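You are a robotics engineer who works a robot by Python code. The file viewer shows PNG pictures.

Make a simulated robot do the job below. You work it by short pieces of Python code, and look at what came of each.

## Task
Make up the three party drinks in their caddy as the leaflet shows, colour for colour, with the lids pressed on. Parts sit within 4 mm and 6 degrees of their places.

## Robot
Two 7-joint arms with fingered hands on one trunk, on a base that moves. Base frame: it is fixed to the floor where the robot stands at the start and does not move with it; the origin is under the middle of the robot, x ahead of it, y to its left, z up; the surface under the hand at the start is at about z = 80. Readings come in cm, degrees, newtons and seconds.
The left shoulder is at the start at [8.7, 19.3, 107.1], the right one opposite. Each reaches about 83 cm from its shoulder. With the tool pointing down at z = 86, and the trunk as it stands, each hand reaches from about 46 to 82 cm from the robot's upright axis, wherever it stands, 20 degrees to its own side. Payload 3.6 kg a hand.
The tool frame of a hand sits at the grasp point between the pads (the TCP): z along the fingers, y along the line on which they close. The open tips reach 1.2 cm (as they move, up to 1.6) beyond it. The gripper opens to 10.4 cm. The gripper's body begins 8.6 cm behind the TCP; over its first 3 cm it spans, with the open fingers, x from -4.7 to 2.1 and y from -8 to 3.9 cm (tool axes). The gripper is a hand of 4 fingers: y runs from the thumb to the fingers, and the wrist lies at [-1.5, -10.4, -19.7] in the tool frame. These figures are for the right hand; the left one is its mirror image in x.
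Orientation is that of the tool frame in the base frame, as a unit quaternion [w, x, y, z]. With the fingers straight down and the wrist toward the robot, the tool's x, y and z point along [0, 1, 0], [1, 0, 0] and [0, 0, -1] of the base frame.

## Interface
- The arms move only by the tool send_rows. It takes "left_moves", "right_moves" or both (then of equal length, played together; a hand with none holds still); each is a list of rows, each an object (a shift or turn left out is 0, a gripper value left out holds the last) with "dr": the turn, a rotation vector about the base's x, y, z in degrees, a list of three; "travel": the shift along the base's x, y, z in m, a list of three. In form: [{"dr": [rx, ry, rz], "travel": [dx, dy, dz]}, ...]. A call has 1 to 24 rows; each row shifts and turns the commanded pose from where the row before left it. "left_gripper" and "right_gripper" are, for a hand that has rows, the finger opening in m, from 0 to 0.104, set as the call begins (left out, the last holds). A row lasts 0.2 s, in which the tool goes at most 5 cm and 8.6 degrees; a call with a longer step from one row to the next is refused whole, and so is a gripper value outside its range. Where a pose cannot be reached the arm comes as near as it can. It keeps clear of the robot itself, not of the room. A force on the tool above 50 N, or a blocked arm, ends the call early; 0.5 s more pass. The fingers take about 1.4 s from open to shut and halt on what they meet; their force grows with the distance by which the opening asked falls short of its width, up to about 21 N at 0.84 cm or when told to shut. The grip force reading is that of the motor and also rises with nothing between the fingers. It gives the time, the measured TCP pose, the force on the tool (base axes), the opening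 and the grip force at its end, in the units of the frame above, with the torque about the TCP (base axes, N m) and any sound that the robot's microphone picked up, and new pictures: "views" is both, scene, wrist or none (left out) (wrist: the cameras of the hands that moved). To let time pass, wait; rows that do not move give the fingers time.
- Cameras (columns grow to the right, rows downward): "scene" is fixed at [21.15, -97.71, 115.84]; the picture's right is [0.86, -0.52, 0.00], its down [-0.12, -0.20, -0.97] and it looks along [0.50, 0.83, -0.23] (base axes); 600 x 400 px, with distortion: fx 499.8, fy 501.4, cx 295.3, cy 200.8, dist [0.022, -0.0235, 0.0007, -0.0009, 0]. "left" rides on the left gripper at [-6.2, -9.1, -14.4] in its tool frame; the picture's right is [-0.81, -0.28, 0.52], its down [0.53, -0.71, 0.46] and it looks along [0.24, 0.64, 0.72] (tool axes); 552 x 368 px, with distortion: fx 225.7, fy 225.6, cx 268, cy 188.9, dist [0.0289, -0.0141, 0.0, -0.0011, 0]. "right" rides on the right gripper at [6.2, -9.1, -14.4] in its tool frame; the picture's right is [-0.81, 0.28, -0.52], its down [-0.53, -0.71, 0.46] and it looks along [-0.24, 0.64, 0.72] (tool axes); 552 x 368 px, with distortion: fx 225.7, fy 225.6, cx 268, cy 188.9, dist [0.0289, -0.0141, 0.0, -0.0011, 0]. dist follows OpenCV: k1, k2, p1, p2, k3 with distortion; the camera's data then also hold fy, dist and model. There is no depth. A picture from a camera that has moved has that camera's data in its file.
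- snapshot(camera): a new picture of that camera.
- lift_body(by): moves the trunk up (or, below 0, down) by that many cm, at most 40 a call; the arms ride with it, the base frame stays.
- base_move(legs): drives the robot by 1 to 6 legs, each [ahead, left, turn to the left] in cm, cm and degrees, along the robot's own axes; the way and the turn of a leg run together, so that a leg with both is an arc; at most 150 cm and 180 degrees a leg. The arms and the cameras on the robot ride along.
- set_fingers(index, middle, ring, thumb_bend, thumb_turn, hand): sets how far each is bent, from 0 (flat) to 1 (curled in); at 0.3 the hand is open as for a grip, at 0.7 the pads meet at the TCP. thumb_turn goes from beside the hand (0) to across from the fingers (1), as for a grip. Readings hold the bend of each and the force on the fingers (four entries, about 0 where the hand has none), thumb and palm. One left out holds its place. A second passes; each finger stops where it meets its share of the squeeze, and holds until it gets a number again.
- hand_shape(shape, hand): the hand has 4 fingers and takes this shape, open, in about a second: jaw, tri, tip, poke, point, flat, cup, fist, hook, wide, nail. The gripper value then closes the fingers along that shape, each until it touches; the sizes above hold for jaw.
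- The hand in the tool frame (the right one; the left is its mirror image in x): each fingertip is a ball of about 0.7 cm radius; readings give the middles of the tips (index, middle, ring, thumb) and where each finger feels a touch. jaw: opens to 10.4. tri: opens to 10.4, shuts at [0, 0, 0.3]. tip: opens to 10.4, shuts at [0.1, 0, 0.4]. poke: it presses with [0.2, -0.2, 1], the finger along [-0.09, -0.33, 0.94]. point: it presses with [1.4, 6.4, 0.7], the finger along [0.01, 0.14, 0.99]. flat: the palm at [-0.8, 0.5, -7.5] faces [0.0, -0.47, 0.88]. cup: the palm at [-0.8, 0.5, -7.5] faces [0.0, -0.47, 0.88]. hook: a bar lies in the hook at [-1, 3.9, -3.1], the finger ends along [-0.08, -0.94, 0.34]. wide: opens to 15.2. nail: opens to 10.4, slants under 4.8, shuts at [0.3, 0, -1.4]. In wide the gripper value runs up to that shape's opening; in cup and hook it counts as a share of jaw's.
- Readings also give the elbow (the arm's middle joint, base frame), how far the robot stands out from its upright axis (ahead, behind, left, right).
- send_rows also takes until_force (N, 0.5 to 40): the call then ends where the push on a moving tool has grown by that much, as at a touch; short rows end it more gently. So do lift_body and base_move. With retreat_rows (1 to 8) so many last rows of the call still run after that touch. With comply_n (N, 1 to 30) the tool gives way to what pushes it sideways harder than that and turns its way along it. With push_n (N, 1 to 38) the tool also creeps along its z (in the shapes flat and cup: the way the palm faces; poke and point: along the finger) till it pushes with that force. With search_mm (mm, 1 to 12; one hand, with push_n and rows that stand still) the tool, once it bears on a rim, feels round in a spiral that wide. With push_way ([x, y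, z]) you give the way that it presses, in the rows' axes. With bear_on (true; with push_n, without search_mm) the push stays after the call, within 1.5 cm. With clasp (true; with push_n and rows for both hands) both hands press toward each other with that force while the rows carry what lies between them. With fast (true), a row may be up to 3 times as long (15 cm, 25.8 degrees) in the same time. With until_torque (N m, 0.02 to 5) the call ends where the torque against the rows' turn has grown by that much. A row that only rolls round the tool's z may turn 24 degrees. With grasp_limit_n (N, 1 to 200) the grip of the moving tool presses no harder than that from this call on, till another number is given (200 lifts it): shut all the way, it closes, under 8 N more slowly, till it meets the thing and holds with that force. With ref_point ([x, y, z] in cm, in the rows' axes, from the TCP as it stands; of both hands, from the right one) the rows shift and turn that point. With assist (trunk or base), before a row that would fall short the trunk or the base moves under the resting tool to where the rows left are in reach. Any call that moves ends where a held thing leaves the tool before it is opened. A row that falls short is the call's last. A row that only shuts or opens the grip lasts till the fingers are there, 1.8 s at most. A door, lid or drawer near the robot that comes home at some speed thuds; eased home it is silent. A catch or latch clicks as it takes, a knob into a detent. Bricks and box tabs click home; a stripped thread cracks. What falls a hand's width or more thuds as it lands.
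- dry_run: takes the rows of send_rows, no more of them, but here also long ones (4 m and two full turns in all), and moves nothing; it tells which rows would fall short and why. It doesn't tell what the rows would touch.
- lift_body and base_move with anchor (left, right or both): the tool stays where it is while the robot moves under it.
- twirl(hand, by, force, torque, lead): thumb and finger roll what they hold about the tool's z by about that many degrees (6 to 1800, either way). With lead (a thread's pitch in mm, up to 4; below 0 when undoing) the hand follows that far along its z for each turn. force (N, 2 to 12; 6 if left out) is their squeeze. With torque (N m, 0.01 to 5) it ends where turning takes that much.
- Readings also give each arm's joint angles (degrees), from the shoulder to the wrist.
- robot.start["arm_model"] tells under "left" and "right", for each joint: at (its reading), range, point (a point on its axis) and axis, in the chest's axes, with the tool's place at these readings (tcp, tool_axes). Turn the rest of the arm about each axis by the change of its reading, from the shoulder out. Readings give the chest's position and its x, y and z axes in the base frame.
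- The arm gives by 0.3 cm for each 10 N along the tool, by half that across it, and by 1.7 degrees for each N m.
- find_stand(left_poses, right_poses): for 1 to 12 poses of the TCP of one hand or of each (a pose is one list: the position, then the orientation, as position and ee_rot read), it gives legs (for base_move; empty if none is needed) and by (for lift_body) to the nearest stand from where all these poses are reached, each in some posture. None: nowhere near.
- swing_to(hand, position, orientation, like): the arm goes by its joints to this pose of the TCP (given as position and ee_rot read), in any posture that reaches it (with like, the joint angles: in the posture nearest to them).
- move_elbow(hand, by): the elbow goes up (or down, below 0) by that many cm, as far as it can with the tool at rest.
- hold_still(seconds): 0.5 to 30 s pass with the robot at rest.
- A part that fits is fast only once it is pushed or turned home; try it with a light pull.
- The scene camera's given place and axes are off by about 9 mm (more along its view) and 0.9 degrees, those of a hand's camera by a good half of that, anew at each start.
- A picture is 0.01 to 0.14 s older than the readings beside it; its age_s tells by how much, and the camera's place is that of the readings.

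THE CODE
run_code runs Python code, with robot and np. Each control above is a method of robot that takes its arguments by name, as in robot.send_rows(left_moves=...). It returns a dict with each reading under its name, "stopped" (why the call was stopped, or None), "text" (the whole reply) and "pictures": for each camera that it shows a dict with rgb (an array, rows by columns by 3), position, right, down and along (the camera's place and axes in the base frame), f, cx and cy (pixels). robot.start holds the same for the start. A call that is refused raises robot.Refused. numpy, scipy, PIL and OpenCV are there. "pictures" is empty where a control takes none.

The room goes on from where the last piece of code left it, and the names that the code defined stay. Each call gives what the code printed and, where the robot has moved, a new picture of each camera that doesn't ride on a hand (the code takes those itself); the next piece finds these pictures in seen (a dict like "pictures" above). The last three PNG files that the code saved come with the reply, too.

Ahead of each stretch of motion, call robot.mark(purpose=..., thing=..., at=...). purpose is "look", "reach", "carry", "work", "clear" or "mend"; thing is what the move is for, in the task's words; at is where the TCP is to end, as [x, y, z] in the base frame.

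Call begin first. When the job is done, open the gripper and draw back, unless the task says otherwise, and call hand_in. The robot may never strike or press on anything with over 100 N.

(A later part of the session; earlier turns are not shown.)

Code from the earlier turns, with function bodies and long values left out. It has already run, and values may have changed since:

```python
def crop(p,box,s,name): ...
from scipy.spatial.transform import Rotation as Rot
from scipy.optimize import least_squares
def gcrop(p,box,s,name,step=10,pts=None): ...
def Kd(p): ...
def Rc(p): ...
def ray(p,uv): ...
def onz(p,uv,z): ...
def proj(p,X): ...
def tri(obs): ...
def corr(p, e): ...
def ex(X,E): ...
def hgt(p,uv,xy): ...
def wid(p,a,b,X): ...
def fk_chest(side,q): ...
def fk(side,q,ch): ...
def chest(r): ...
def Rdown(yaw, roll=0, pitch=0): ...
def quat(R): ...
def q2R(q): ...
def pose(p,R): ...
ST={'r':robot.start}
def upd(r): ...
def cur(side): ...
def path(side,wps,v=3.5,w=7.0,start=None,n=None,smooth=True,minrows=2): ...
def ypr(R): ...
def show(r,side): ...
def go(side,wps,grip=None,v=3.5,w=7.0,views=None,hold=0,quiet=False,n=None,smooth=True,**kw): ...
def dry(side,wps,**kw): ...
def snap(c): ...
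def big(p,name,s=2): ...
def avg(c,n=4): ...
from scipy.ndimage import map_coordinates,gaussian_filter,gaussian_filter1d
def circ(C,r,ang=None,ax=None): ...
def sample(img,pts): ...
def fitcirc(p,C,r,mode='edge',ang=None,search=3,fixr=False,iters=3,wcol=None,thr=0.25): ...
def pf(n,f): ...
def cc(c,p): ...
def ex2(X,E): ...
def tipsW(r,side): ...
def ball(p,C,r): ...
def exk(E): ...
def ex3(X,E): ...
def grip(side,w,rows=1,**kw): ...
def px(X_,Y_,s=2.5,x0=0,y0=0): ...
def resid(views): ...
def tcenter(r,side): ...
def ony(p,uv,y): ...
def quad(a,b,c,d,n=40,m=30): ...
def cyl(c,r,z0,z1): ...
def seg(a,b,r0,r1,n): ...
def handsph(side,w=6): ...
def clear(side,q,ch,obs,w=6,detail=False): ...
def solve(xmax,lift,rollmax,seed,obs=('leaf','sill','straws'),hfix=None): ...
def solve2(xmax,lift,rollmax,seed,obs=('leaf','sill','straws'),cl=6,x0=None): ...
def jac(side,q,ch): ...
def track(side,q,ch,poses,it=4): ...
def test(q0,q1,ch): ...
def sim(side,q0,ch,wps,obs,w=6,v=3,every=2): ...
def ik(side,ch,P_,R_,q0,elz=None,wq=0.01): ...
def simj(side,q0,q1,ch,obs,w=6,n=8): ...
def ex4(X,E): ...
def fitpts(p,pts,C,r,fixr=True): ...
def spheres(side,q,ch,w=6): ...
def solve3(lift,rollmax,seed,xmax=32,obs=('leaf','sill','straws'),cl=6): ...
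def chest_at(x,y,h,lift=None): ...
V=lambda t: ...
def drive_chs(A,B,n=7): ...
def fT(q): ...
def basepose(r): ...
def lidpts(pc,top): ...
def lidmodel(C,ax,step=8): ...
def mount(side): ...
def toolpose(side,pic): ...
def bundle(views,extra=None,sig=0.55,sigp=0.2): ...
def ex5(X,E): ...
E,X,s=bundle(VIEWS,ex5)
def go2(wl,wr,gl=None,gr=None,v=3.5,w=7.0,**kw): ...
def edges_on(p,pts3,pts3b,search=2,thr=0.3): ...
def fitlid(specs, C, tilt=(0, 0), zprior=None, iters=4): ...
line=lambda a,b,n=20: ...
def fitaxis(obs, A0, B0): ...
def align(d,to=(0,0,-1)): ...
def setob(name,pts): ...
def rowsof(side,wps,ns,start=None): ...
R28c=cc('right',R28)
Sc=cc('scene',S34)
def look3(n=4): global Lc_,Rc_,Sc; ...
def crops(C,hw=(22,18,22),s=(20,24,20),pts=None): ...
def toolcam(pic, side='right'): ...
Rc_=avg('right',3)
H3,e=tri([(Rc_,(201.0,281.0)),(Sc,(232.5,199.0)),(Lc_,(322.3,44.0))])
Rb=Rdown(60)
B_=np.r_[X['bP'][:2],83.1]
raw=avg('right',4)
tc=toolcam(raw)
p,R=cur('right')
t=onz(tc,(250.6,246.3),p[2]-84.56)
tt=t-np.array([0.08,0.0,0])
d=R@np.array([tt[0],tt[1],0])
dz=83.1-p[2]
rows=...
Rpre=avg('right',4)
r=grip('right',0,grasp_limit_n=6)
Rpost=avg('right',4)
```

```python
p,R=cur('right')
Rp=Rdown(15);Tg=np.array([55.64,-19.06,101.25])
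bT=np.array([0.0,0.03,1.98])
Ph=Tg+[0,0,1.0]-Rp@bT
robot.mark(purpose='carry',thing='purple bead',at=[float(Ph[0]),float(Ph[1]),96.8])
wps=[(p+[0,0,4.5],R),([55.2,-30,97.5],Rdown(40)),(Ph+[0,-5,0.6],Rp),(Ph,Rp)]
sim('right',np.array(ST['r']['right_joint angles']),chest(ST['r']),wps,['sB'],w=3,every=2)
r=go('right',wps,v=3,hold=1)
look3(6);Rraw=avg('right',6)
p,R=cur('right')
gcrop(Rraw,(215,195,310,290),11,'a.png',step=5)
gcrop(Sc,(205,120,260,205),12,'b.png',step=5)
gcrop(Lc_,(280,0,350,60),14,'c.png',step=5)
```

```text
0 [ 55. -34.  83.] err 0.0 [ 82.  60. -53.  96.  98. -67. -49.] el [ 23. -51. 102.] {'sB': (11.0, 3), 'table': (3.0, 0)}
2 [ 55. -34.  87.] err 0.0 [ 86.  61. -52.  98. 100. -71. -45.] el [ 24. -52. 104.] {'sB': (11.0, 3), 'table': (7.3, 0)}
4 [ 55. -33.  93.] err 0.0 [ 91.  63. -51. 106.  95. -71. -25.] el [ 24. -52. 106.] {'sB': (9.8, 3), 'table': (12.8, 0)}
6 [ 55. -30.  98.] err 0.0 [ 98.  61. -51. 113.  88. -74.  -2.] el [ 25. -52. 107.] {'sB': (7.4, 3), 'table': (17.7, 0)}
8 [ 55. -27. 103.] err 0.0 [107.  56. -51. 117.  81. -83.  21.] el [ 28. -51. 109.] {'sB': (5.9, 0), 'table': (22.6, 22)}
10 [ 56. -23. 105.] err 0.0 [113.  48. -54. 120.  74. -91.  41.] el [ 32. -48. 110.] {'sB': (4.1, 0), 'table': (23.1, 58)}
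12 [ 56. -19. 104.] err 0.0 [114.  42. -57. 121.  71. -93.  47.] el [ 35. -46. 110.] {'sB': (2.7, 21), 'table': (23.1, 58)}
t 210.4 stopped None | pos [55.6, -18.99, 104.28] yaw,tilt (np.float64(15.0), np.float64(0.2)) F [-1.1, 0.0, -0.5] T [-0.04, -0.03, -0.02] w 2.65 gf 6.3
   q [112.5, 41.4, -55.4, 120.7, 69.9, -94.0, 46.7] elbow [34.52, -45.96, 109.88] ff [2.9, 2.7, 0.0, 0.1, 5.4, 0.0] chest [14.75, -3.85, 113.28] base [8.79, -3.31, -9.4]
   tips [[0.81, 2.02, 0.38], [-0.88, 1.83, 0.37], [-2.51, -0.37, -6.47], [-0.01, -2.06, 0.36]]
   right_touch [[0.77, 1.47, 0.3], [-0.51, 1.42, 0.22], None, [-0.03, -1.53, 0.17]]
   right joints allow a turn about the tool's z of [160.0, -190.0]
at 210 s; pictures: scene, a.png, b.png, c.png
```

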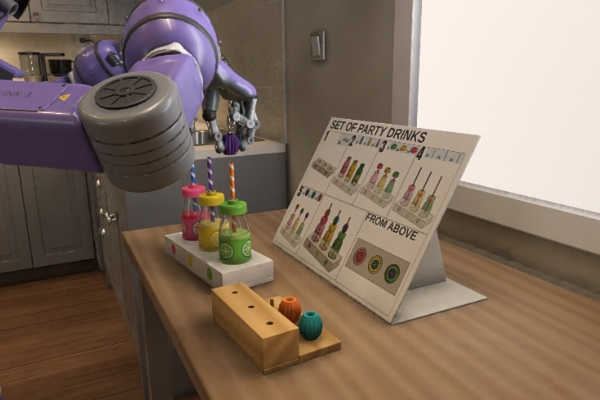

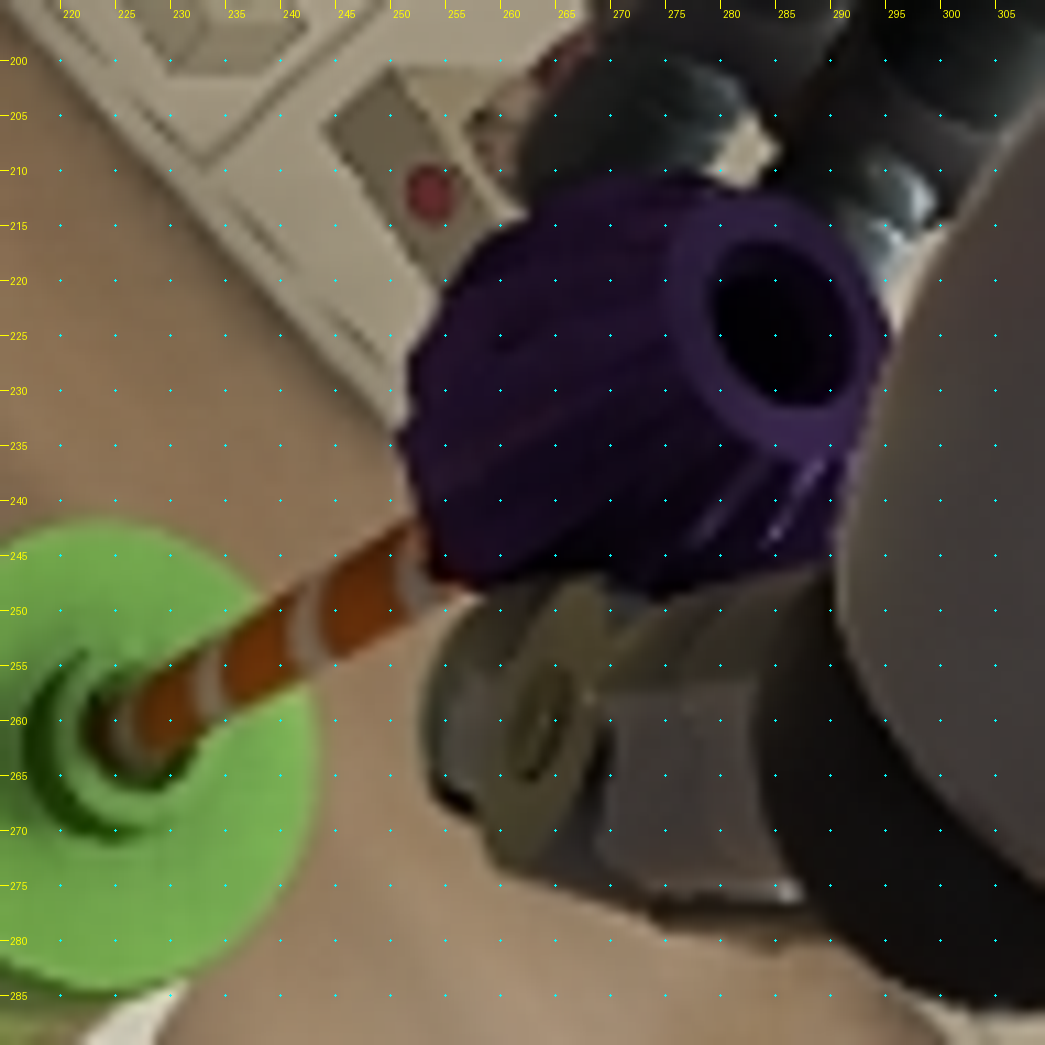

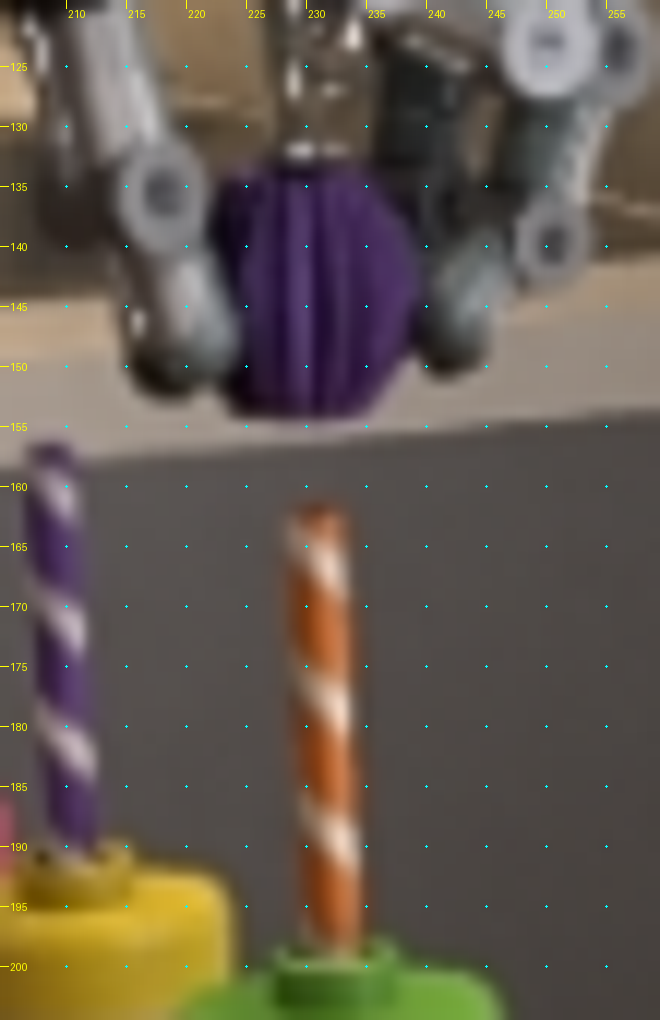

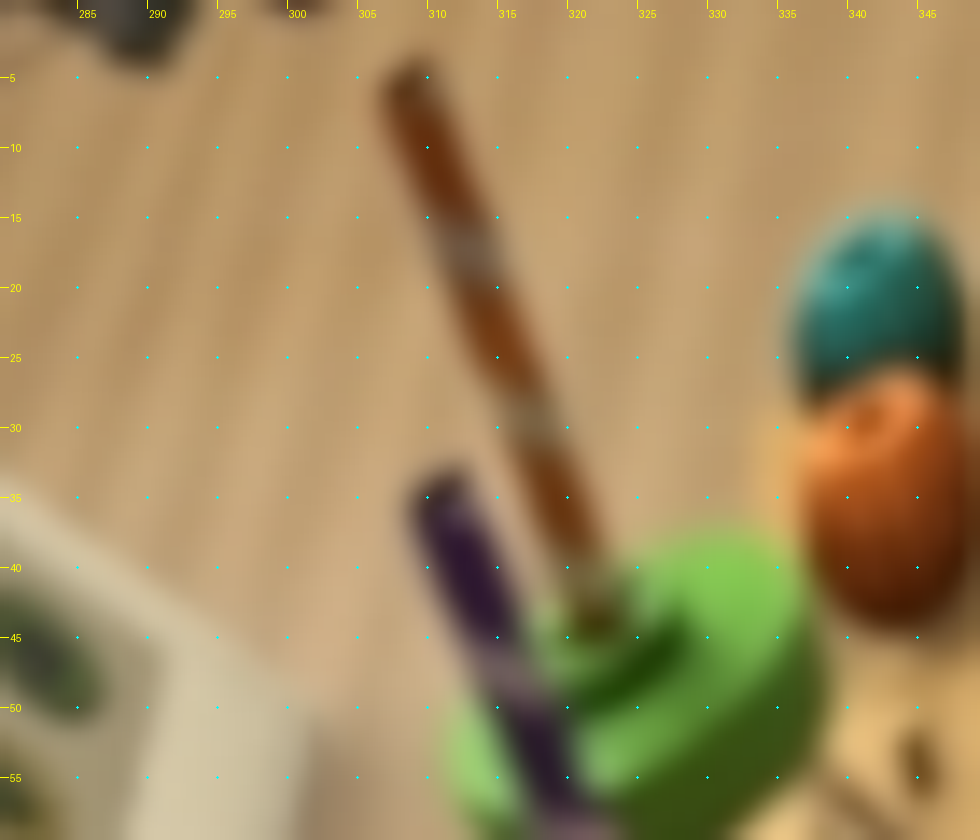

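```python
from scipy.spatial import ConvexHull
def beadpts(C,a,sh):
    H,rm,re,pw=sh
    a=np.array(a,float);a/=np.linalg.norm(a);u=np.cross(a,[0.3,1,0.1]);u/=np.linalg.norm(u);v=np.cross(a,u)
    t=np.linspace(-1,1,25);rr=re+(rm-re)*(1-np.abs(t)**pw);th=np.radians(np.arange(0,360,6))
    ring=np.cos(th)[:,None]*u+np.sin(th)[:,None]*v
    return (np.array(C)+t[:,None,None]*H/2*a+rr[:,None,None]*ring[None]).reshape(-1,3),ring,a
def hull(pic,C,a,sh):
    P,_,_=beadpts(C,a,sh);uv=proj(pic,P);h=ConvexHull(uv);return uv[h.vertices],h.equations
def sdist(eq,e): return (e@eq[:,:2].T+eq[:,2]).max(1)
def outline(pic,C,a,sh,angs):
    V,eq=hull(pic,C,a,sh);c=proj(pic,C)[0];d=np.c_[np.cos(np.radians(angs)),np.sin(np.radians(angs))]
    num=-(eq[:,:2]@c+eq[:,2]);den=d@eq[:,:2].T
    t=np.where(den>1e-6,num[None]/np.maximum(den,1e-6),1e9);k=t.argmin(1)
    return c+d*t.min(1)[:,None],eq[k,:2]
def ringuv(pic,C,a,sh,r,end=1):
    _,ring,a=beadpts(C,a,sh);return proj(pic,np.array(C)+end*a*sh[0]/2+r*ring)
def findedge(pic,uv,n,sr=2.5,wcol=None):
    img=pic['rgb'].astype(float);ss=np.arange(-sr,sr+.01,0.1)
    pr=sample(img,uv[:,None]+ss[None,:,None]*n[:,None]);g=gaussian_filter1d(pr,4,axis=1,order=1,mode='nearest')
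    sc=np.linalg.norm(g,axis=2) if wcol is None else g@np.array(wcol,float)
    k=sc.argmax(1);ok=(k>1)&(k<len(ss)-2)
    return (uv+ss[k][:,None]*n)[ok]
def fitbead(views,C,a,sh,free_shape=False,fix_axis=False,iters=3,rin=0.62,prior=None):
    # views: (pic, silhouette angles, use top ring, weight)
    C=np.array(C,float);a=np.array(a,float);sh=np.array(sh,float);sg=np.sign(a[2])
    for it in range(iters):
        E=[]
        for pic,angs,ringon,w in views:
            uv,n=outline(pic,C,a,sh,np.array(angs));e=findedge(pic,uv,n,2.5 if it==0 else 1.6)
            er=None
            if ringon:
                ru=ringuv(pic,C,a,sh,rin);rn=ringuv(pic,C,a,sh,rin*1.02)-ru;rn/=np.linalg.norm(rn,axis=1)[:,None]
                er=findedge(pic,ru,rn,2.2 if it==0 else 1.3,wcol=[1,1,1])
            E.append((e,er))
        def un(x):
            aa=a if fix_axis else np.array([x[3],x[4],sg])
            return x[:3],aa,(x[5:9] if free_shape else sh),(x[9] if free_shape else rin)
        def f(x):
            C_,a_,sh_,ri=un(x);res=[]
            for (pic,angs,ringon,w),(e,er) in zip(views,E):
                res.append(w*sdist(hull(pic,C_,a_,sh_)[1],e))
                if er is not None: res.append(w*sdist(ConvexHull(ringuv(pic,C_,a_,sh_,ri)).equations,er))
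            if prior is not None: res.append(np.atleast_1d(prior(C_,a_)))
            return np.concatenate(res)
        x0=np.r_[C,a[:2]/abs(a[2])]
        if free_shape: x0=np.r_[x0,sh,rin]
        s=least_squares(f,x0,loss='soft_l1',f_scale=0.3,diff_step=None,x_scale=0.1)
        C,a,sh,rin=un(s.x)
    return dict(C=C,a=a/np.linalg.norm(a),sh=sh,rin=rin,E=E,res=float(np.median(np.abs(s.fun))))
# shape from the upright teal bead (scene + earlier hand picture) and the purple bead before the grip
R28c_=R28c
fb=fitbead([(Sc,np.arange(0,360,6),False,1),(R28c,np.arange(0,360,6),True,1)],X['bT']-[0,0,1.8],[0,0,1],[3.6,1.63,0.9,2],free_shape=True,fix_axis=True)
print({k:np.round(v,3) for k,v in fb.items() if k!='E'})
tcp_=toolcam(Rpre);tcp_['rgb']=Rpre['rgb']
fp=fitbead([(tcp_,np.r_[np.arange(60,285,4)],True,1)],[0.1,0.05,0.15],[0,0,-1],fb['sh'],free_shape=False,fix_axis=False,rin=fb['rin'])
print({k:np.round(v,3) for k,v in fp.items() if k!='E'})
gcrop(tcp_,(240,195,310,265),14,'a.png',step=5,pts=np.r_[outline(tcp_,fp['C'],fp['a'],fp['sh'],np.arange(0,360,5))[0],ringuv(tcp_,fp['C'],fp['a'],fp['sh'],fp['rin'])])
gcrop(Sc,(290,300,335,350),18,'b.png',step=5,pts=outline(Sc,fb['C'],fb['a'],fb['sh'],np.arange(0,360,5))[0])
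```

```text
{'C': array([ 54.81, -45.25,  82.93]), 'a': array([0., 0., 1.]), 'sh': array([3.91, 1.57, 0.43, 2.7 ]), 'rin': np.float64(0.549), 'res': np.float64(0.231)}
{'C': array([ 0.36, -0.22, -0.3 ]), 'a': array([ 0.05, -0.1 , -0.99]), 'sh': array([3.91, 1.57, 0.43, 2.7 ]), 'rin': np.float64(0.549), 'res': np.float64(0.21)}
at 210 s; pictures: a.png, b.png
```

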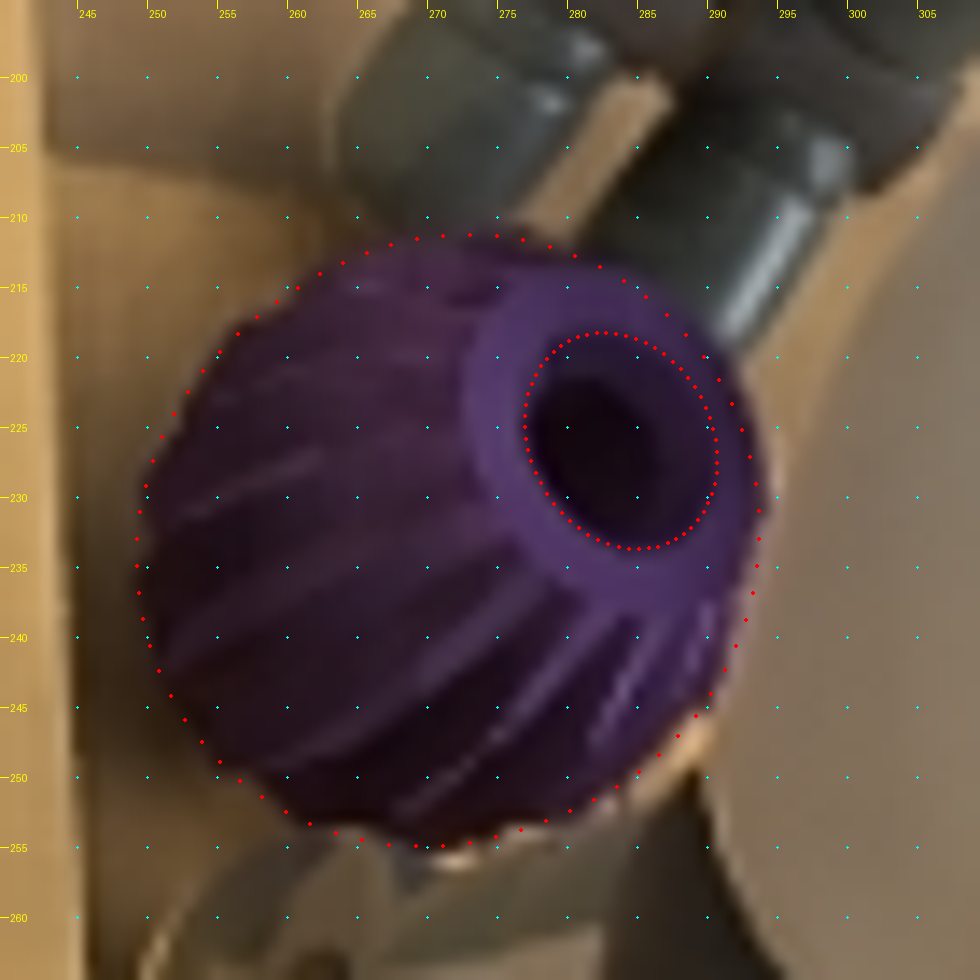

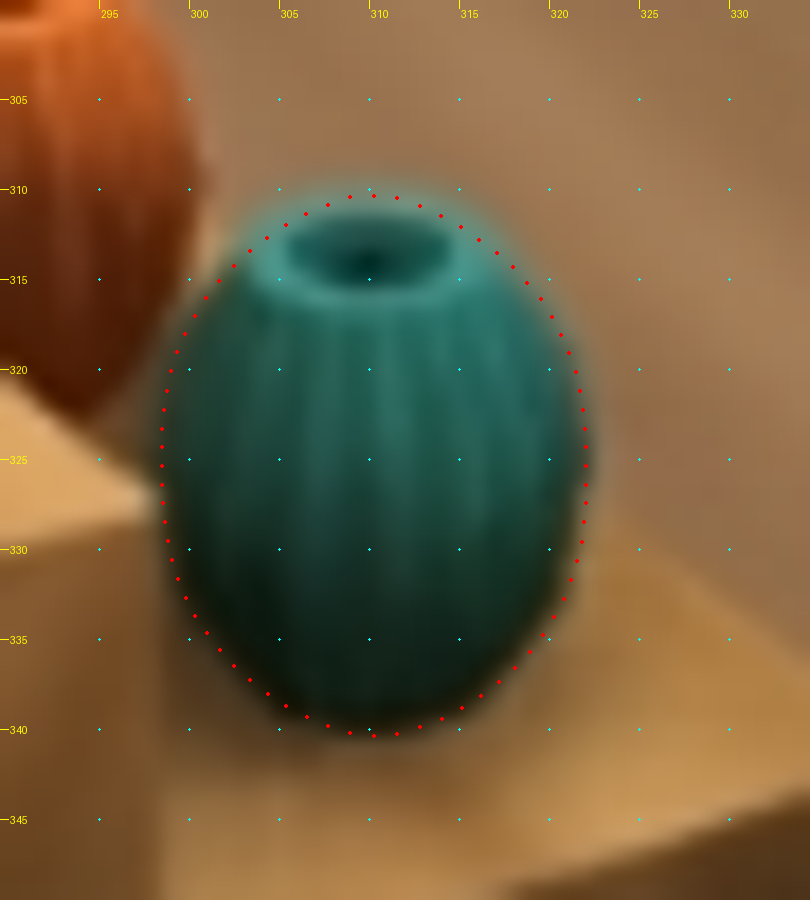

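```python
def ringedges(pic,C,a,sh,r,sr,wcol,sel=None):
    ru=ringuv(pic,C,a,sh,r);rn=ringuv(pic,C,a,sh,r*1.02)-ru;rn/=np.linalg.norm(rn,axis=1)[:,None]
    if sel is not None:
        an=np.degrees(np.arctan2(rn[:,1],rn[:,0]))%360;m=(an>sel[0])&(an<sel[1]);ru,rn=ru[m],rn[m]
    return findedge(pic,ru,rn,sr,wcol=wcol)
def fitbead(views,C,a,sh,free_shape=False,fix_axis=False,iters=3,rin=0.58,prior=None):
    C=np.array(C,float);a=np.array(a,float);sh=np.array(sh,float);sg=np.sign(a[2])
    for it in range(iters):
        E=[]
        for pic,angs,ringon,w in views:
            uv,n=outline(pic,C,a,sh,np.array(angs));e=findedge(pic,uv,n,2.5 if it==0 else 1.6)
            er=eo=None
            if ringon:
                er=ringedges(pic,C,a,sh,rin,2.2 if it==0 else 1.3,[1,1,1])
                eo=ringedges(pic,C,a,sh,sh[2],2.2 if it==0 else 1.3,[-1,-1,-1],(80,230))
            E.append((e,er,eo))
        def un(x):
            aa=a if fix_axis else np.array([x[3],x[4],sg])
            return x[:3],aa,(x[5:9] if free_shape else sh),(x[9] if free_shape else rin)
        def f(x):
            C_,a_,sh_,ri=un(x);res=[]
            for (pic,angs,ringon,w),(e,er,eo) in zip(views,E):
                res.append(w*sdist(hull(pic,C_,a_,sh_)[1],e))
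                if er is not None:
                    res.append(w*sdist(ConvexHull(ringuv(pic,C_,a_,sh_,ri)).equations,er))
                    if len(eo): res.append(w*sdist(ConvexHull(ringuv(pic,C_,a_,sh_,sh_[2])).equations,eo))
            if prior is not None: res.append(np.atleast_1d(prior(C_,a_,sh_)))
            return np.concatenate(res)
        x0=np.r_[C,a[:2]/abs(a[2])]
        if free_shape: x0=np.r_[x0,sh,rin]
        s=least_squares(f,x0,loss='soft_l1',f_scale=0.3,x_scale=0.1)
        C,a,sh,rin=un(s.x)
    return dict(C=C,a=a/np.linalg.norm(a),sh=sh,rin=rin,E=E,res=float(np.median(np.abs(s.fun))))
pr=lambda d:print({k:np.round(v,3).tolist() for k,v in d.items() if k!='E'})
fp=fitbead([(tcp_,np.r_[np.arange(60,285,4)],True,1)],[0.1,0.05,0.1],[0,0,-1],[3.45,1.62,0.92,2],free_shape=True,fix_axis=True,prior=lambda C,a,sh:[(C[2]-sh[0]/2+1.63)*100,(sh[3]-2)*10]);pr(fp)
fb=fitbead([(Sc,np.arange(0,360,6),False,1)],X['bT']-[0,0,1.7],[0,0,1],fp['sh'],fix_axis=True,prior=lambda C,a,sh:[(C[1]+45.2)*100]);pr(fb)
SH=fp['sh'];RIN=fp['rin']
fq=fitbead([(tcp_,np.r_[np.arange(60,285,4)],True,1)],fp['C'],[0,0,-1],SH,rin=RIN,prior=lambda C,a,sh:[(C[2]-fp['C'][2])*100]);pr(fq)
tcq=toolcam(Rraw)
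fh=fitbead([(tcq,np.r_[np.arange(140,245,3),np.arange(276,284,3)],True,1)],fp['C']+[-0.05,0.08,0],[-0.02,0.03,-1],SH,rin=RIN,prior=lambda C,a,sh:[(C[2]-fp['C'][2])*100]);pr(fh)
gcrop(tcp_,(240,195,310,265),14,'a.png',step=5,pts=np.r_[outline(tcp_,fp['C'],fp['a'],SH,np.arange(0,360,5))[0],ringuv(tcp_,fp['C'],fp['a'],SH,RIN),ringuv(tcp_,fp['C'],fp['a'],SH,SH[2])])
gcrop(Sc,(290,300,335,350),18,'b.png',step=5,pts=outline(Sc,fb['C'],fb['a'],fb['sh'],np.arange(0,360,5))[0])
gcrop(tcq,(240,195,310,265),14,'c.png',step=5,pts=np.r_[outline(tcq,fh['C'],fh['a'],SH,np.arange(0,360,5))[0],ringuv(tcq,fh['C'],fh['a'],SH,RIN),ringuv(tcq,fh['C'],fh['a'],SH,SH[2])])
```

```text
{'C': [0.168, 0.031, 0.074], 'a': [0.0, 0.0, -1.0], 'sh': [3.408, 1.643, 0.971, 2.008], 'rin': 0.605, 'res': 0.195}
{'C': [54.797, -45.2, 82.928], 'a': [0.0, 0.0, 1.0], 'sh': [3.408, 1.643, 0.971, 2.008], 'rin': 0.58, 'res': 0.297}
{'C': [0.18, 0.04, 0.074], 'a': [-0.01, -0.007, -1.0], 'sh': [3.408, 1.643, 0.971, 2.008], 'rin': 0.605, 'res': 0.186}
{'C': [0.084, 0.207, 0.074], 'a': [-0.013, 0.037, -0.999], 'sh': [3.408, 1.643, 0.971, 2.008], 'rin': 0.605, 'res': 0.106}
at 210 s; pictures: a.png, b.png, c.png
```

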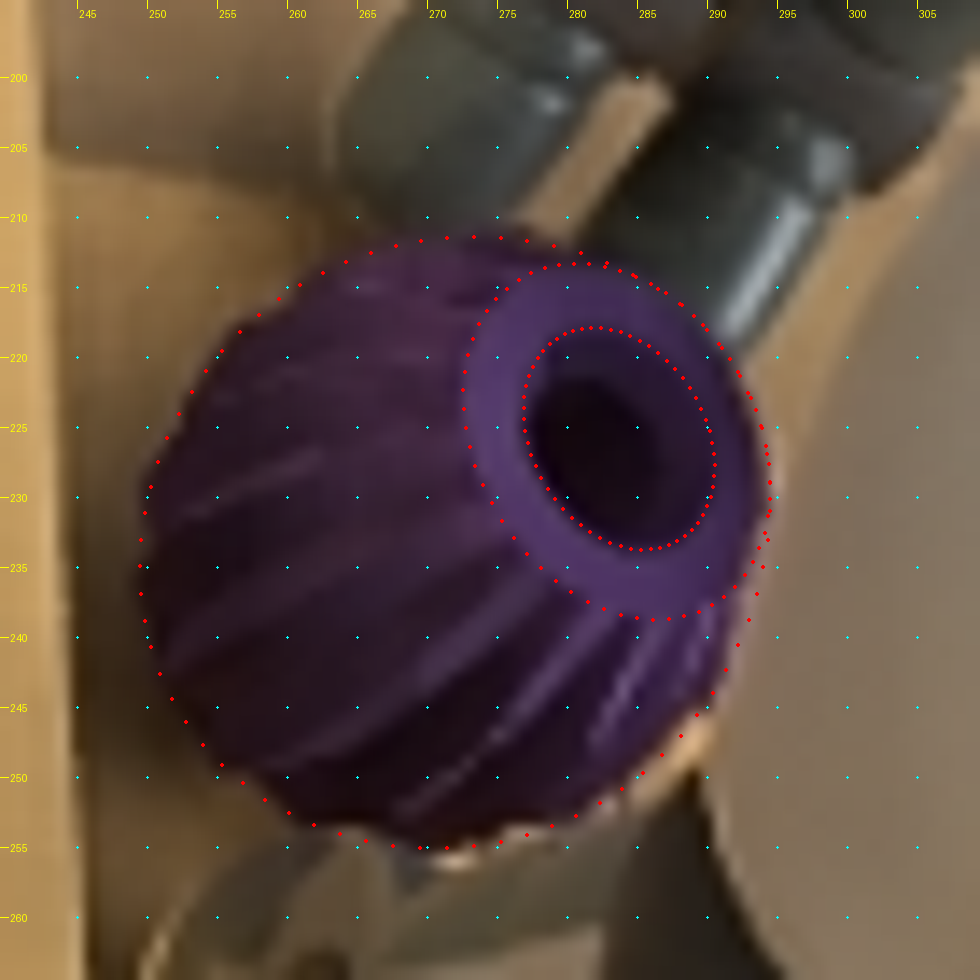

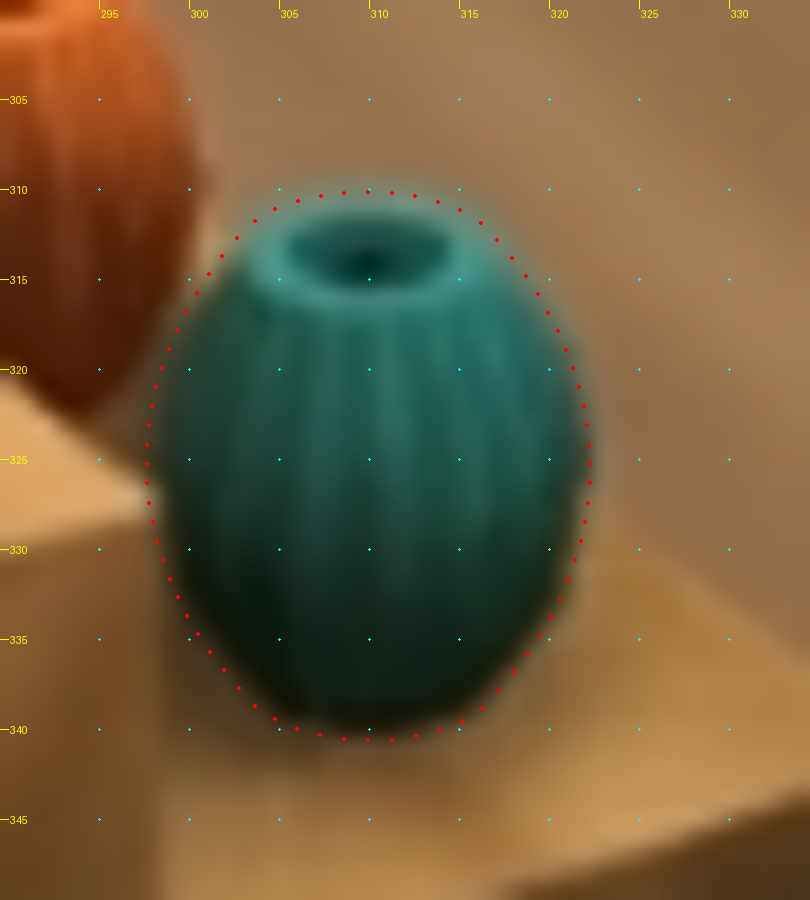

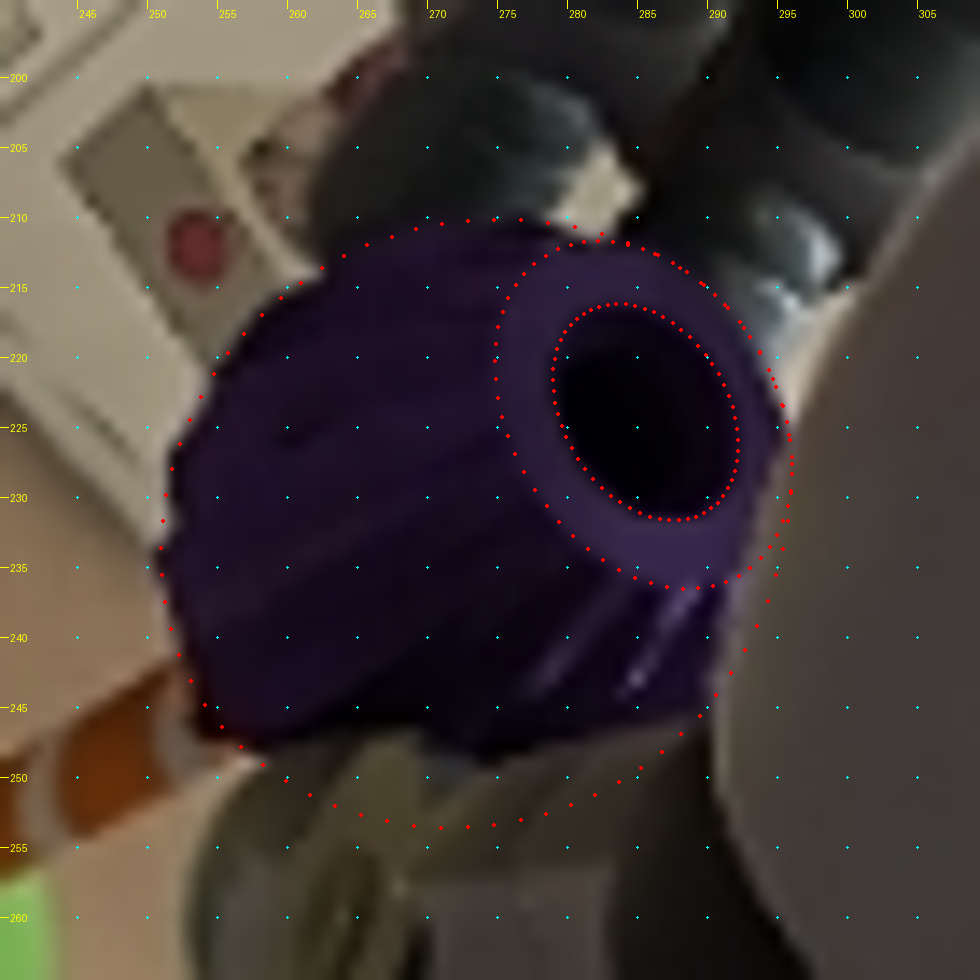

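```python
def azim(pic,uv):
    o,d=ray(pic,uv);n=np.array([-d[1],d[0]]);n/=np.linalg.norm(n);return n,n@o[:2]
def xy2(obs,w=None):
    A=np.array([azim(p_,uv)[0] for p_,uv in obs]);b=np.array([azim(p_,uv)[1] for p_,uv in obs])
    return np.linalg.lstsq(A,b,rcond=None)[0]
def tool2world(tc_,p,R):
    q=dict(tc_);q['position']=p+R@np.array(tc_['position'])
    for k in('right','down','along'): q[k]=R@np.array(tc_[k])
    return q
def shaft(pic,A,B,r=0.385,n=25,sr=2.5):
    # centre line points of a straw between A and B from its two edges
    P=line(A,B,n);uv=proj(pic,P);t=uv[-1]-uv[0];t/=np.linalg.norm(t);nn=np.array([-t[1],t[0]])
    dist=np.linalg.norm(P-np.array(pic['position']),axis=1)
    o=np.array(pic['position']);lat=np.cross(np.array(B)-np.array(A),P[0]-o);lat/=np.linalg.norm(lat)
    hw=np.abs((proj(pic,P+r*lat)-uv)@nn)
    img=pic['rgb'].astype(float);ss=np.arange(-sr,sr+.01,0.05);out=[]
    for u,h in zip(uv,hw):
        tt=np.arange(-(sr+h+3),sr+h+3,0.05);prf=sample(img,(u+tt[:,None]*nn)[None])[0]
        g=np.linalg.norm(gaussian_filter1d(prf,8,axis=0,order=1,mode='nearest'),axis=1)
        sc=np.sqrt(np.interp(ss-h,tt,g)*np.interp(ss+h,tt,g));out.append(u+ss[sc.argmax()]*nn)
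    return np.array(out)
p,R=cur('right');Rw=tool2world(tcq,p,R)
Cw=p+R@fh['C'];aw=R@fh['a']
fs=fitbead([(Sc,np.r_[np.arange(28,125,3),np.arange(250,345,4)],False,1)],Cw,aw,SH,prior=lambda C,a,sh:[((C-Cw)@[0.4,0.9,0])*100,((a/a[2]-aw/aw[2])@[0.4,0.9,0])*300]);pr(fs);print(Cw,aw)
sR=shaft(Rw,[55.62,-19.05,95.6],[55.64,-19.06,100.3]);sS=shaft(Sc,[55.62,-19.05,95.3],[55.64,-19.06,101.0]);sL=shaft(Lc_,[55.62,-19.05,96.3],[55.64,-19.06,101.0])
A,B,res=fitaxis([(Rw,sR),(Sc,sS)],np.array([55.6,-19,94.8]),np.array([55.6,-19,101.25]));print(A,B,np.abs(res).max())
gcrop(Rw,(215,195,310,290),11,'a.png',step=5,pts=np.r_[sR,proj(Rw,line(Cw+2*aw,Cw-9*aw,12))])
gcrop(Sc,(205,120,260,205),12,'b.png',step=5,pts=np.r_[sS,outline(Sc,fs['C'],fs['a'],SH,np.arange(0,360,8))[0]])
```

```text
{'C': [55.704, -18.822, 104.338], 'a': [0.003, 0.012, 1.0], 'sh': [3.408, 1.643, 0.971, 2.008], 'rin': 0.58, 'res': 0.114}
[ 55.78 -18.86 104.21] [ 0.04 -0.01  1.  ]
[ 55.73 -18.98  94.8 ] [ 55.73 -19.   101.25] 0.1
at 210 s; pictures: a.png, b.png
```

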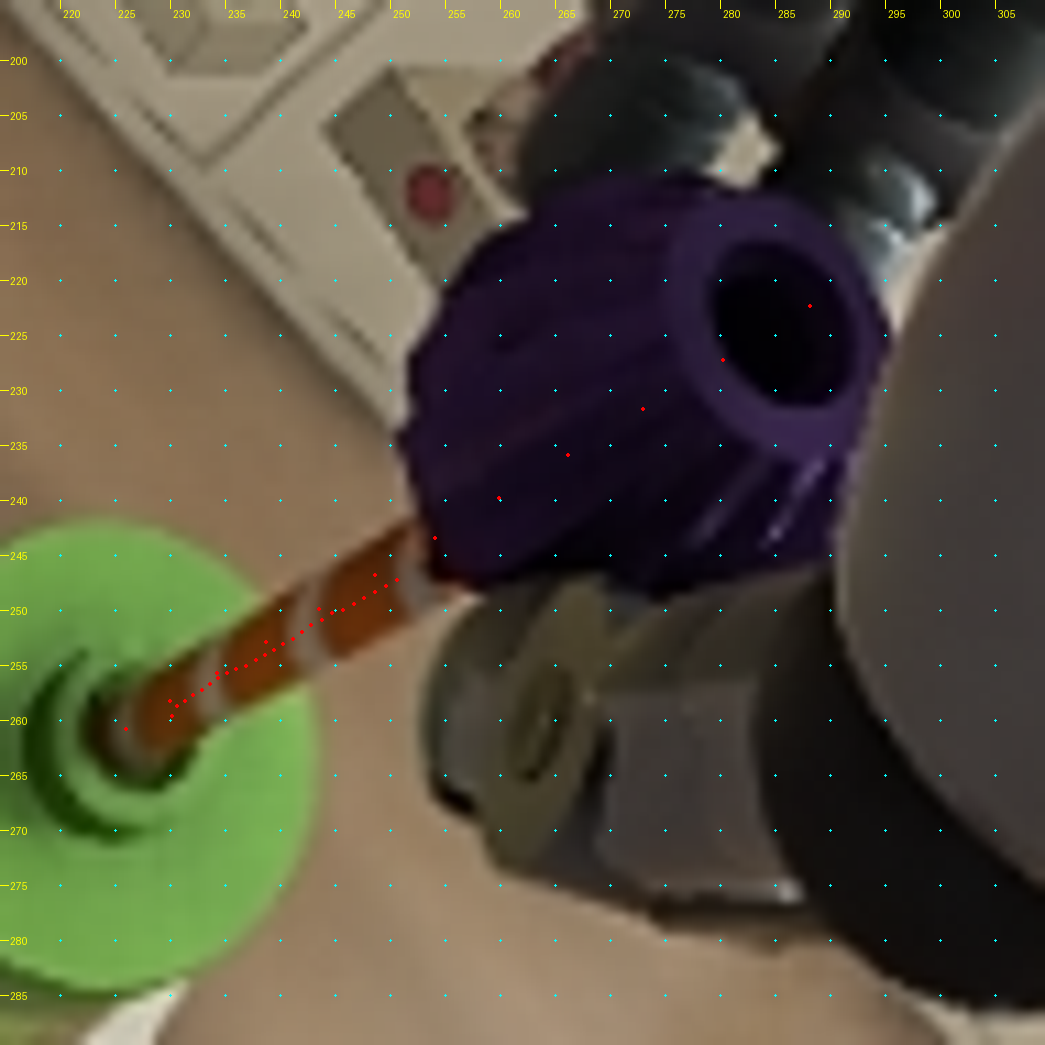

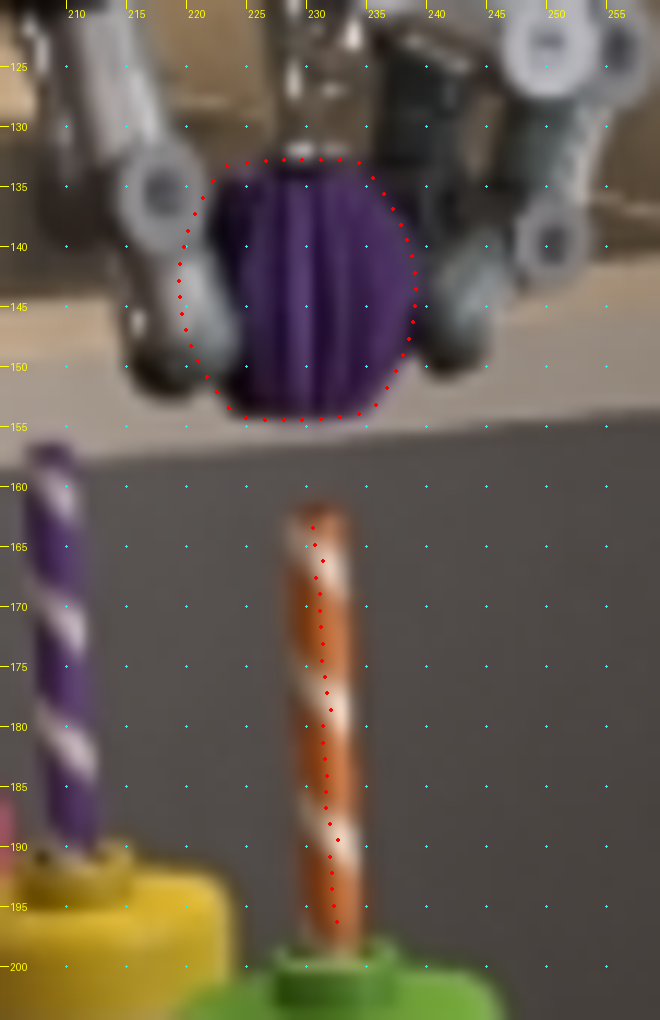

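```python
dr=np.degrees(Rot.from_matrix(align([0.03,-0.003,1],(0,0,1))).as_rotvec());print(dr)
rows=[{'travel':[0.0003,-0.0016,-0.003],'dr':dr.tolist()},{'travel':[0,0,-0.005]},{'travel':[0,0,-0.004]},{'travel':[0,0,-0.003]},{'travel':[0,0,-0.004]}]+[{'travel':[0,0,-0.009]}]*6+[{'travel':[0,0,-0.0015]}]*6
r=upd(robot.send_rows(right_moves=rows,until_force=2.5));show(r,'right')
look3(4)
gcrop(Rc_,(215,180,330,290),9,'a.png',step=10)
gcrop(Sc,(175,130,265,260),7,'b.png')
gcrop(Lc_,(280,0,370,130),7,'c.png')
```

```text
[-0.17 -1.72  0.  ]
t 215.3 stopped stopped in row 17 (right hand): the force on the tool changed by as much as was asked; the commanded pose now lies on the row's line, as far along as the tool got | pos [55.57, -19.06, 96.45] yaw,tilt (np.float64(15.1), np.float64(1.4)) F [0.9, -0.1, 1.1] T [-0.03, -0.01, 0.01] w 2.49 gf 5.7
   q [102.3, 45.2, -60.5, 126.2, 58.5, -85.8, 48.0] elbow [32.32, -47.08, 105.97] ff [2.7, 2.7, 0.1, 0.0, 5.3, 0.1] chest [14.72, -3.96, 113.39] base [8.79, -3.31, -9.4]
   tips [[0.81, 2.02, 0.38], [-0.88, 1.83, 0.37], [-2.51, -0.37, -6.47], [-0.09, -2.15, 0.26]]
   right_touch [[0.79, 1.5, 0.32], [-0.61, 1.38, 0.24], None, [0.0, -1.45, 0.16]]
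   right joints allow a turn about the tool's z of [150.0, -210.0]
   stopped in row 17 (right hand) the force on the tool changed by as much as was asked; the commanded pose now lies on the row's line, as far along as the tool got
at 215 s; pictures: scene, a.png, b.png, c.png
```

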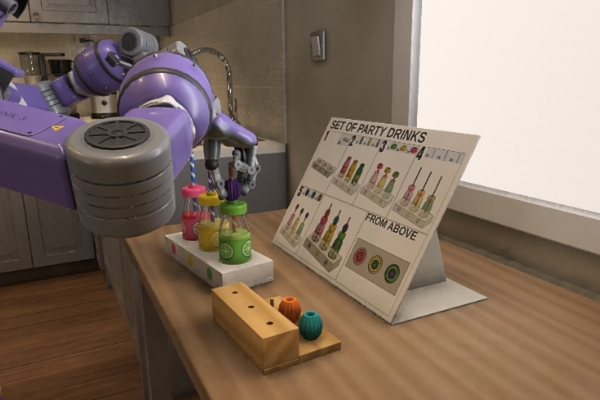

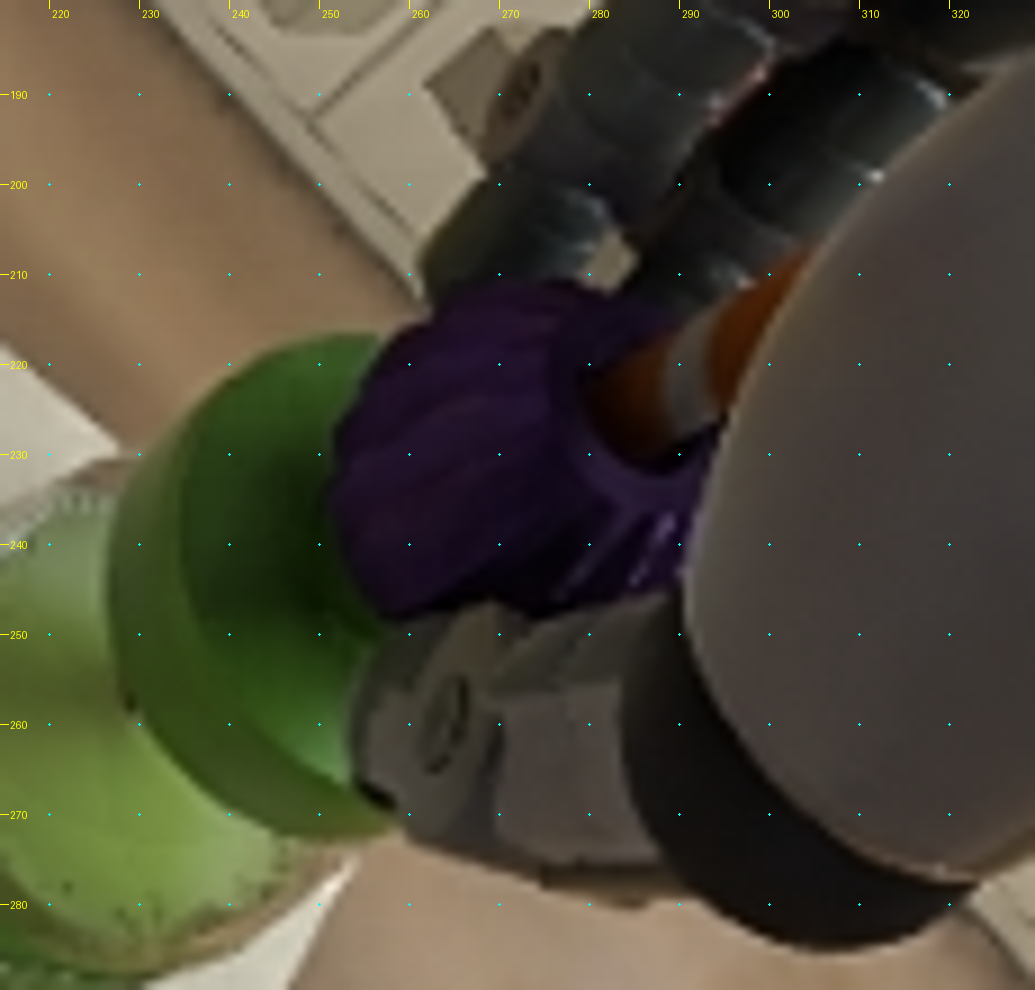

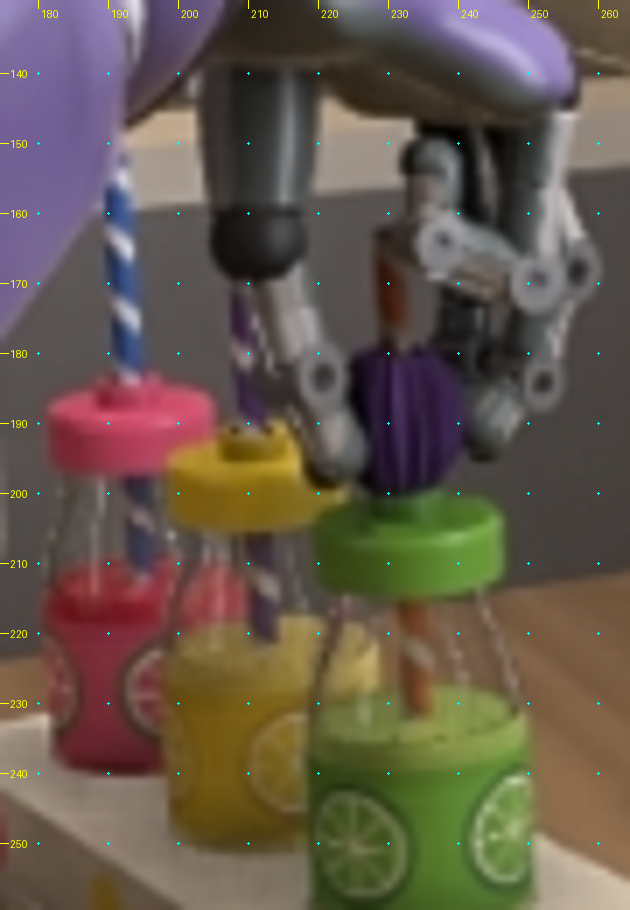

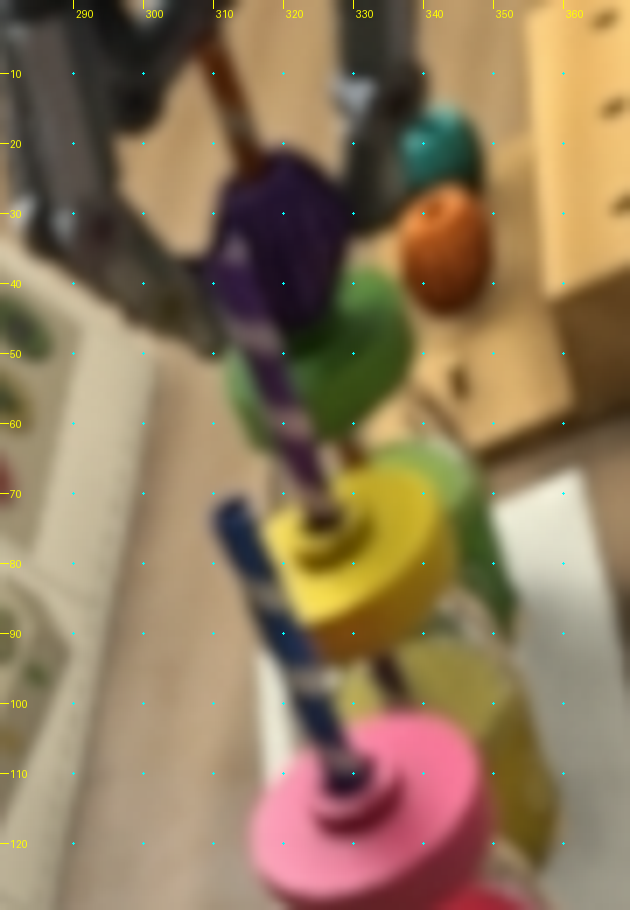

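```python
p,R=cur('right')
robot.mark(purpose='clear',thing='purple bead',at=[float(p[0]),float(p[1]),float(p[2]+5)])
r=grip('right',4.2)
p,R=cur('right');Rb=Rdown(63)
B_=np.r_[X['bO'][:2]+[0.02,-0.05],83.05]
robot.mark(purpose='reach',thing='orange bead',at=B_.tolist())
wps=[(p+[0,0,4.0],R),(p+[0.7,-3.5,6.2],R),([55.4,-32,99],Rdown(42)),(B_+[0,0.5,10],Rb),(B_+[0,0,5],Rb)]
sim('right',np.array(ST['r']['right_joint angles']),chest(ST['r']),wps,['sB'],w=4.2,every=2)
r=go('right',wps,hold=1)
look3(4);raw=avg('right',4);tc=toolcam(raw)
p,R=cur('right')
gcrop(Rc_,(180,170,340,310),7,'a.png',pts=proj(Rc_,np.array([X['bO']])))
gcrop(Lc_,(280,0,370,130),7,'c.png',pts=proj(Lc_,line(H3-[0,0,13],H3+[0,0,7],21)))
big(raw,'b.png',2)
```

```text
t 216.6 stopped None | pos [55.57, -19.06, 96.42] yaw,tilt (np.float64(15.1), np.float64(1.4)) F [0.1, -1.1, 0.0] T [-0.04, 0.01, -0.02] w 4.1 gf 0.0
   q [102.3, 45.2, -60.5, 126.2, 58.5, -85.8, 48.0] elbow [32.68, -47.18, 105.61] ff [0.0, 0.0, 0.1, 0.0, 0.0, 0.1] chest [14.72, -3.96, 113.39] base [8.79, -3.31, -9.4]
   tips [[0.88, 2.83, 0.42], [-0.87, 2.79, 0.38], [-2.52, -0.7, -5.7], [-0.01, -2.96, 0.32]]
   left_mean force [-0.01, -0.06, -0.14]
   right_mean force [-0.1, 0.0, 0.46]
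   right joints allow a turn about the tool's z of [150.0, -210.0]
0 [ 56. -19.  96.] err 0.0 [102.  45. -60. 126.  58. -86.  48.] el [ 32. -47. 106.] {'sB': (1.9, 19), 'table': (16.4, 0)}
2 [ 56. -19. 101.] err 0.0 [107.  44. -58. 125.  64. -90.  48.] el [ 34. -47. 108.] {'sB': (2.1, 21), 'table': (20.6, 0)}
4 [ 56. -24. 102.] err 0.0 [107.  51. -53. 120.  72. -86.  34.] el [ 30. -49. 109.] {'sB': (3.9, 0), 'table': (22.5, 0)}
6 [ 56. -29. 101.] err 0.0 [102.  59. -51. 114.  84. -78.   9.] el [ 26. -51. 108.] {'sB': (6.9, 1), 'table': (20.8, 0)}
8 [ 55. -34.  98.] err 0.0 [ 97.  63. -49. 106.  95. -76. -17.] el [ 24. -52. 108.] {'sB': (10.4, 3), 'table': (18.3, 0)}
10 [ 55. -39.  95.] err 0.0 [ 93.  64. -48.  94. 104. -79. -43.] el [ 23. -52. 107.] {'sB': (14.9, 3), 'table': (14.6, 0)}
12 [ 55. -40.  89.] err 0.0 [ 88.  63. -49.  90. 105. -77. -53.] el [ 23. -52. 105.] {'sB': (16.0, 3), 'table': (9.5, 0)}
13 [ 55. -40.  88.] err 0.0 [ 86.  63. -50.  89. 105. -75. -55.] el [ 23. -52. 105.] {'sB': (16.1, 3), 'table': (8.1, 0)}
t 219.5 stopped None | pos [54.9, -39.93, 88.1] yaw,tilt (np.float64(62.6), np.float64(0.4)) F [0.2, -0.1, 0.2] T [-0.01, 0.04, -0.03] w 4.16 gf 0.0
   q [85.2, 63.1, -48.1, 89.7, 103.8, -75.7, -54.3] elbow [22.78, -52.09, 104.18] ff [0.0, 0.0, 0.0, 0.0, 0.1, 0.2] chest [14.76, -3.99, 113.27] base [8.79, -3.31, -9.4]
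   tips [[0.88, 2.83, 0.42], [-0.87, 2.79, 0.38], [-2.53, -0.75, -5.62], [-0.01, -2.96, 0.32]]
   right joints allow a turn about the tool's z of [200.0, -130.0]
at 220 s; pictures: scene, a.png, c.png, b.png
```

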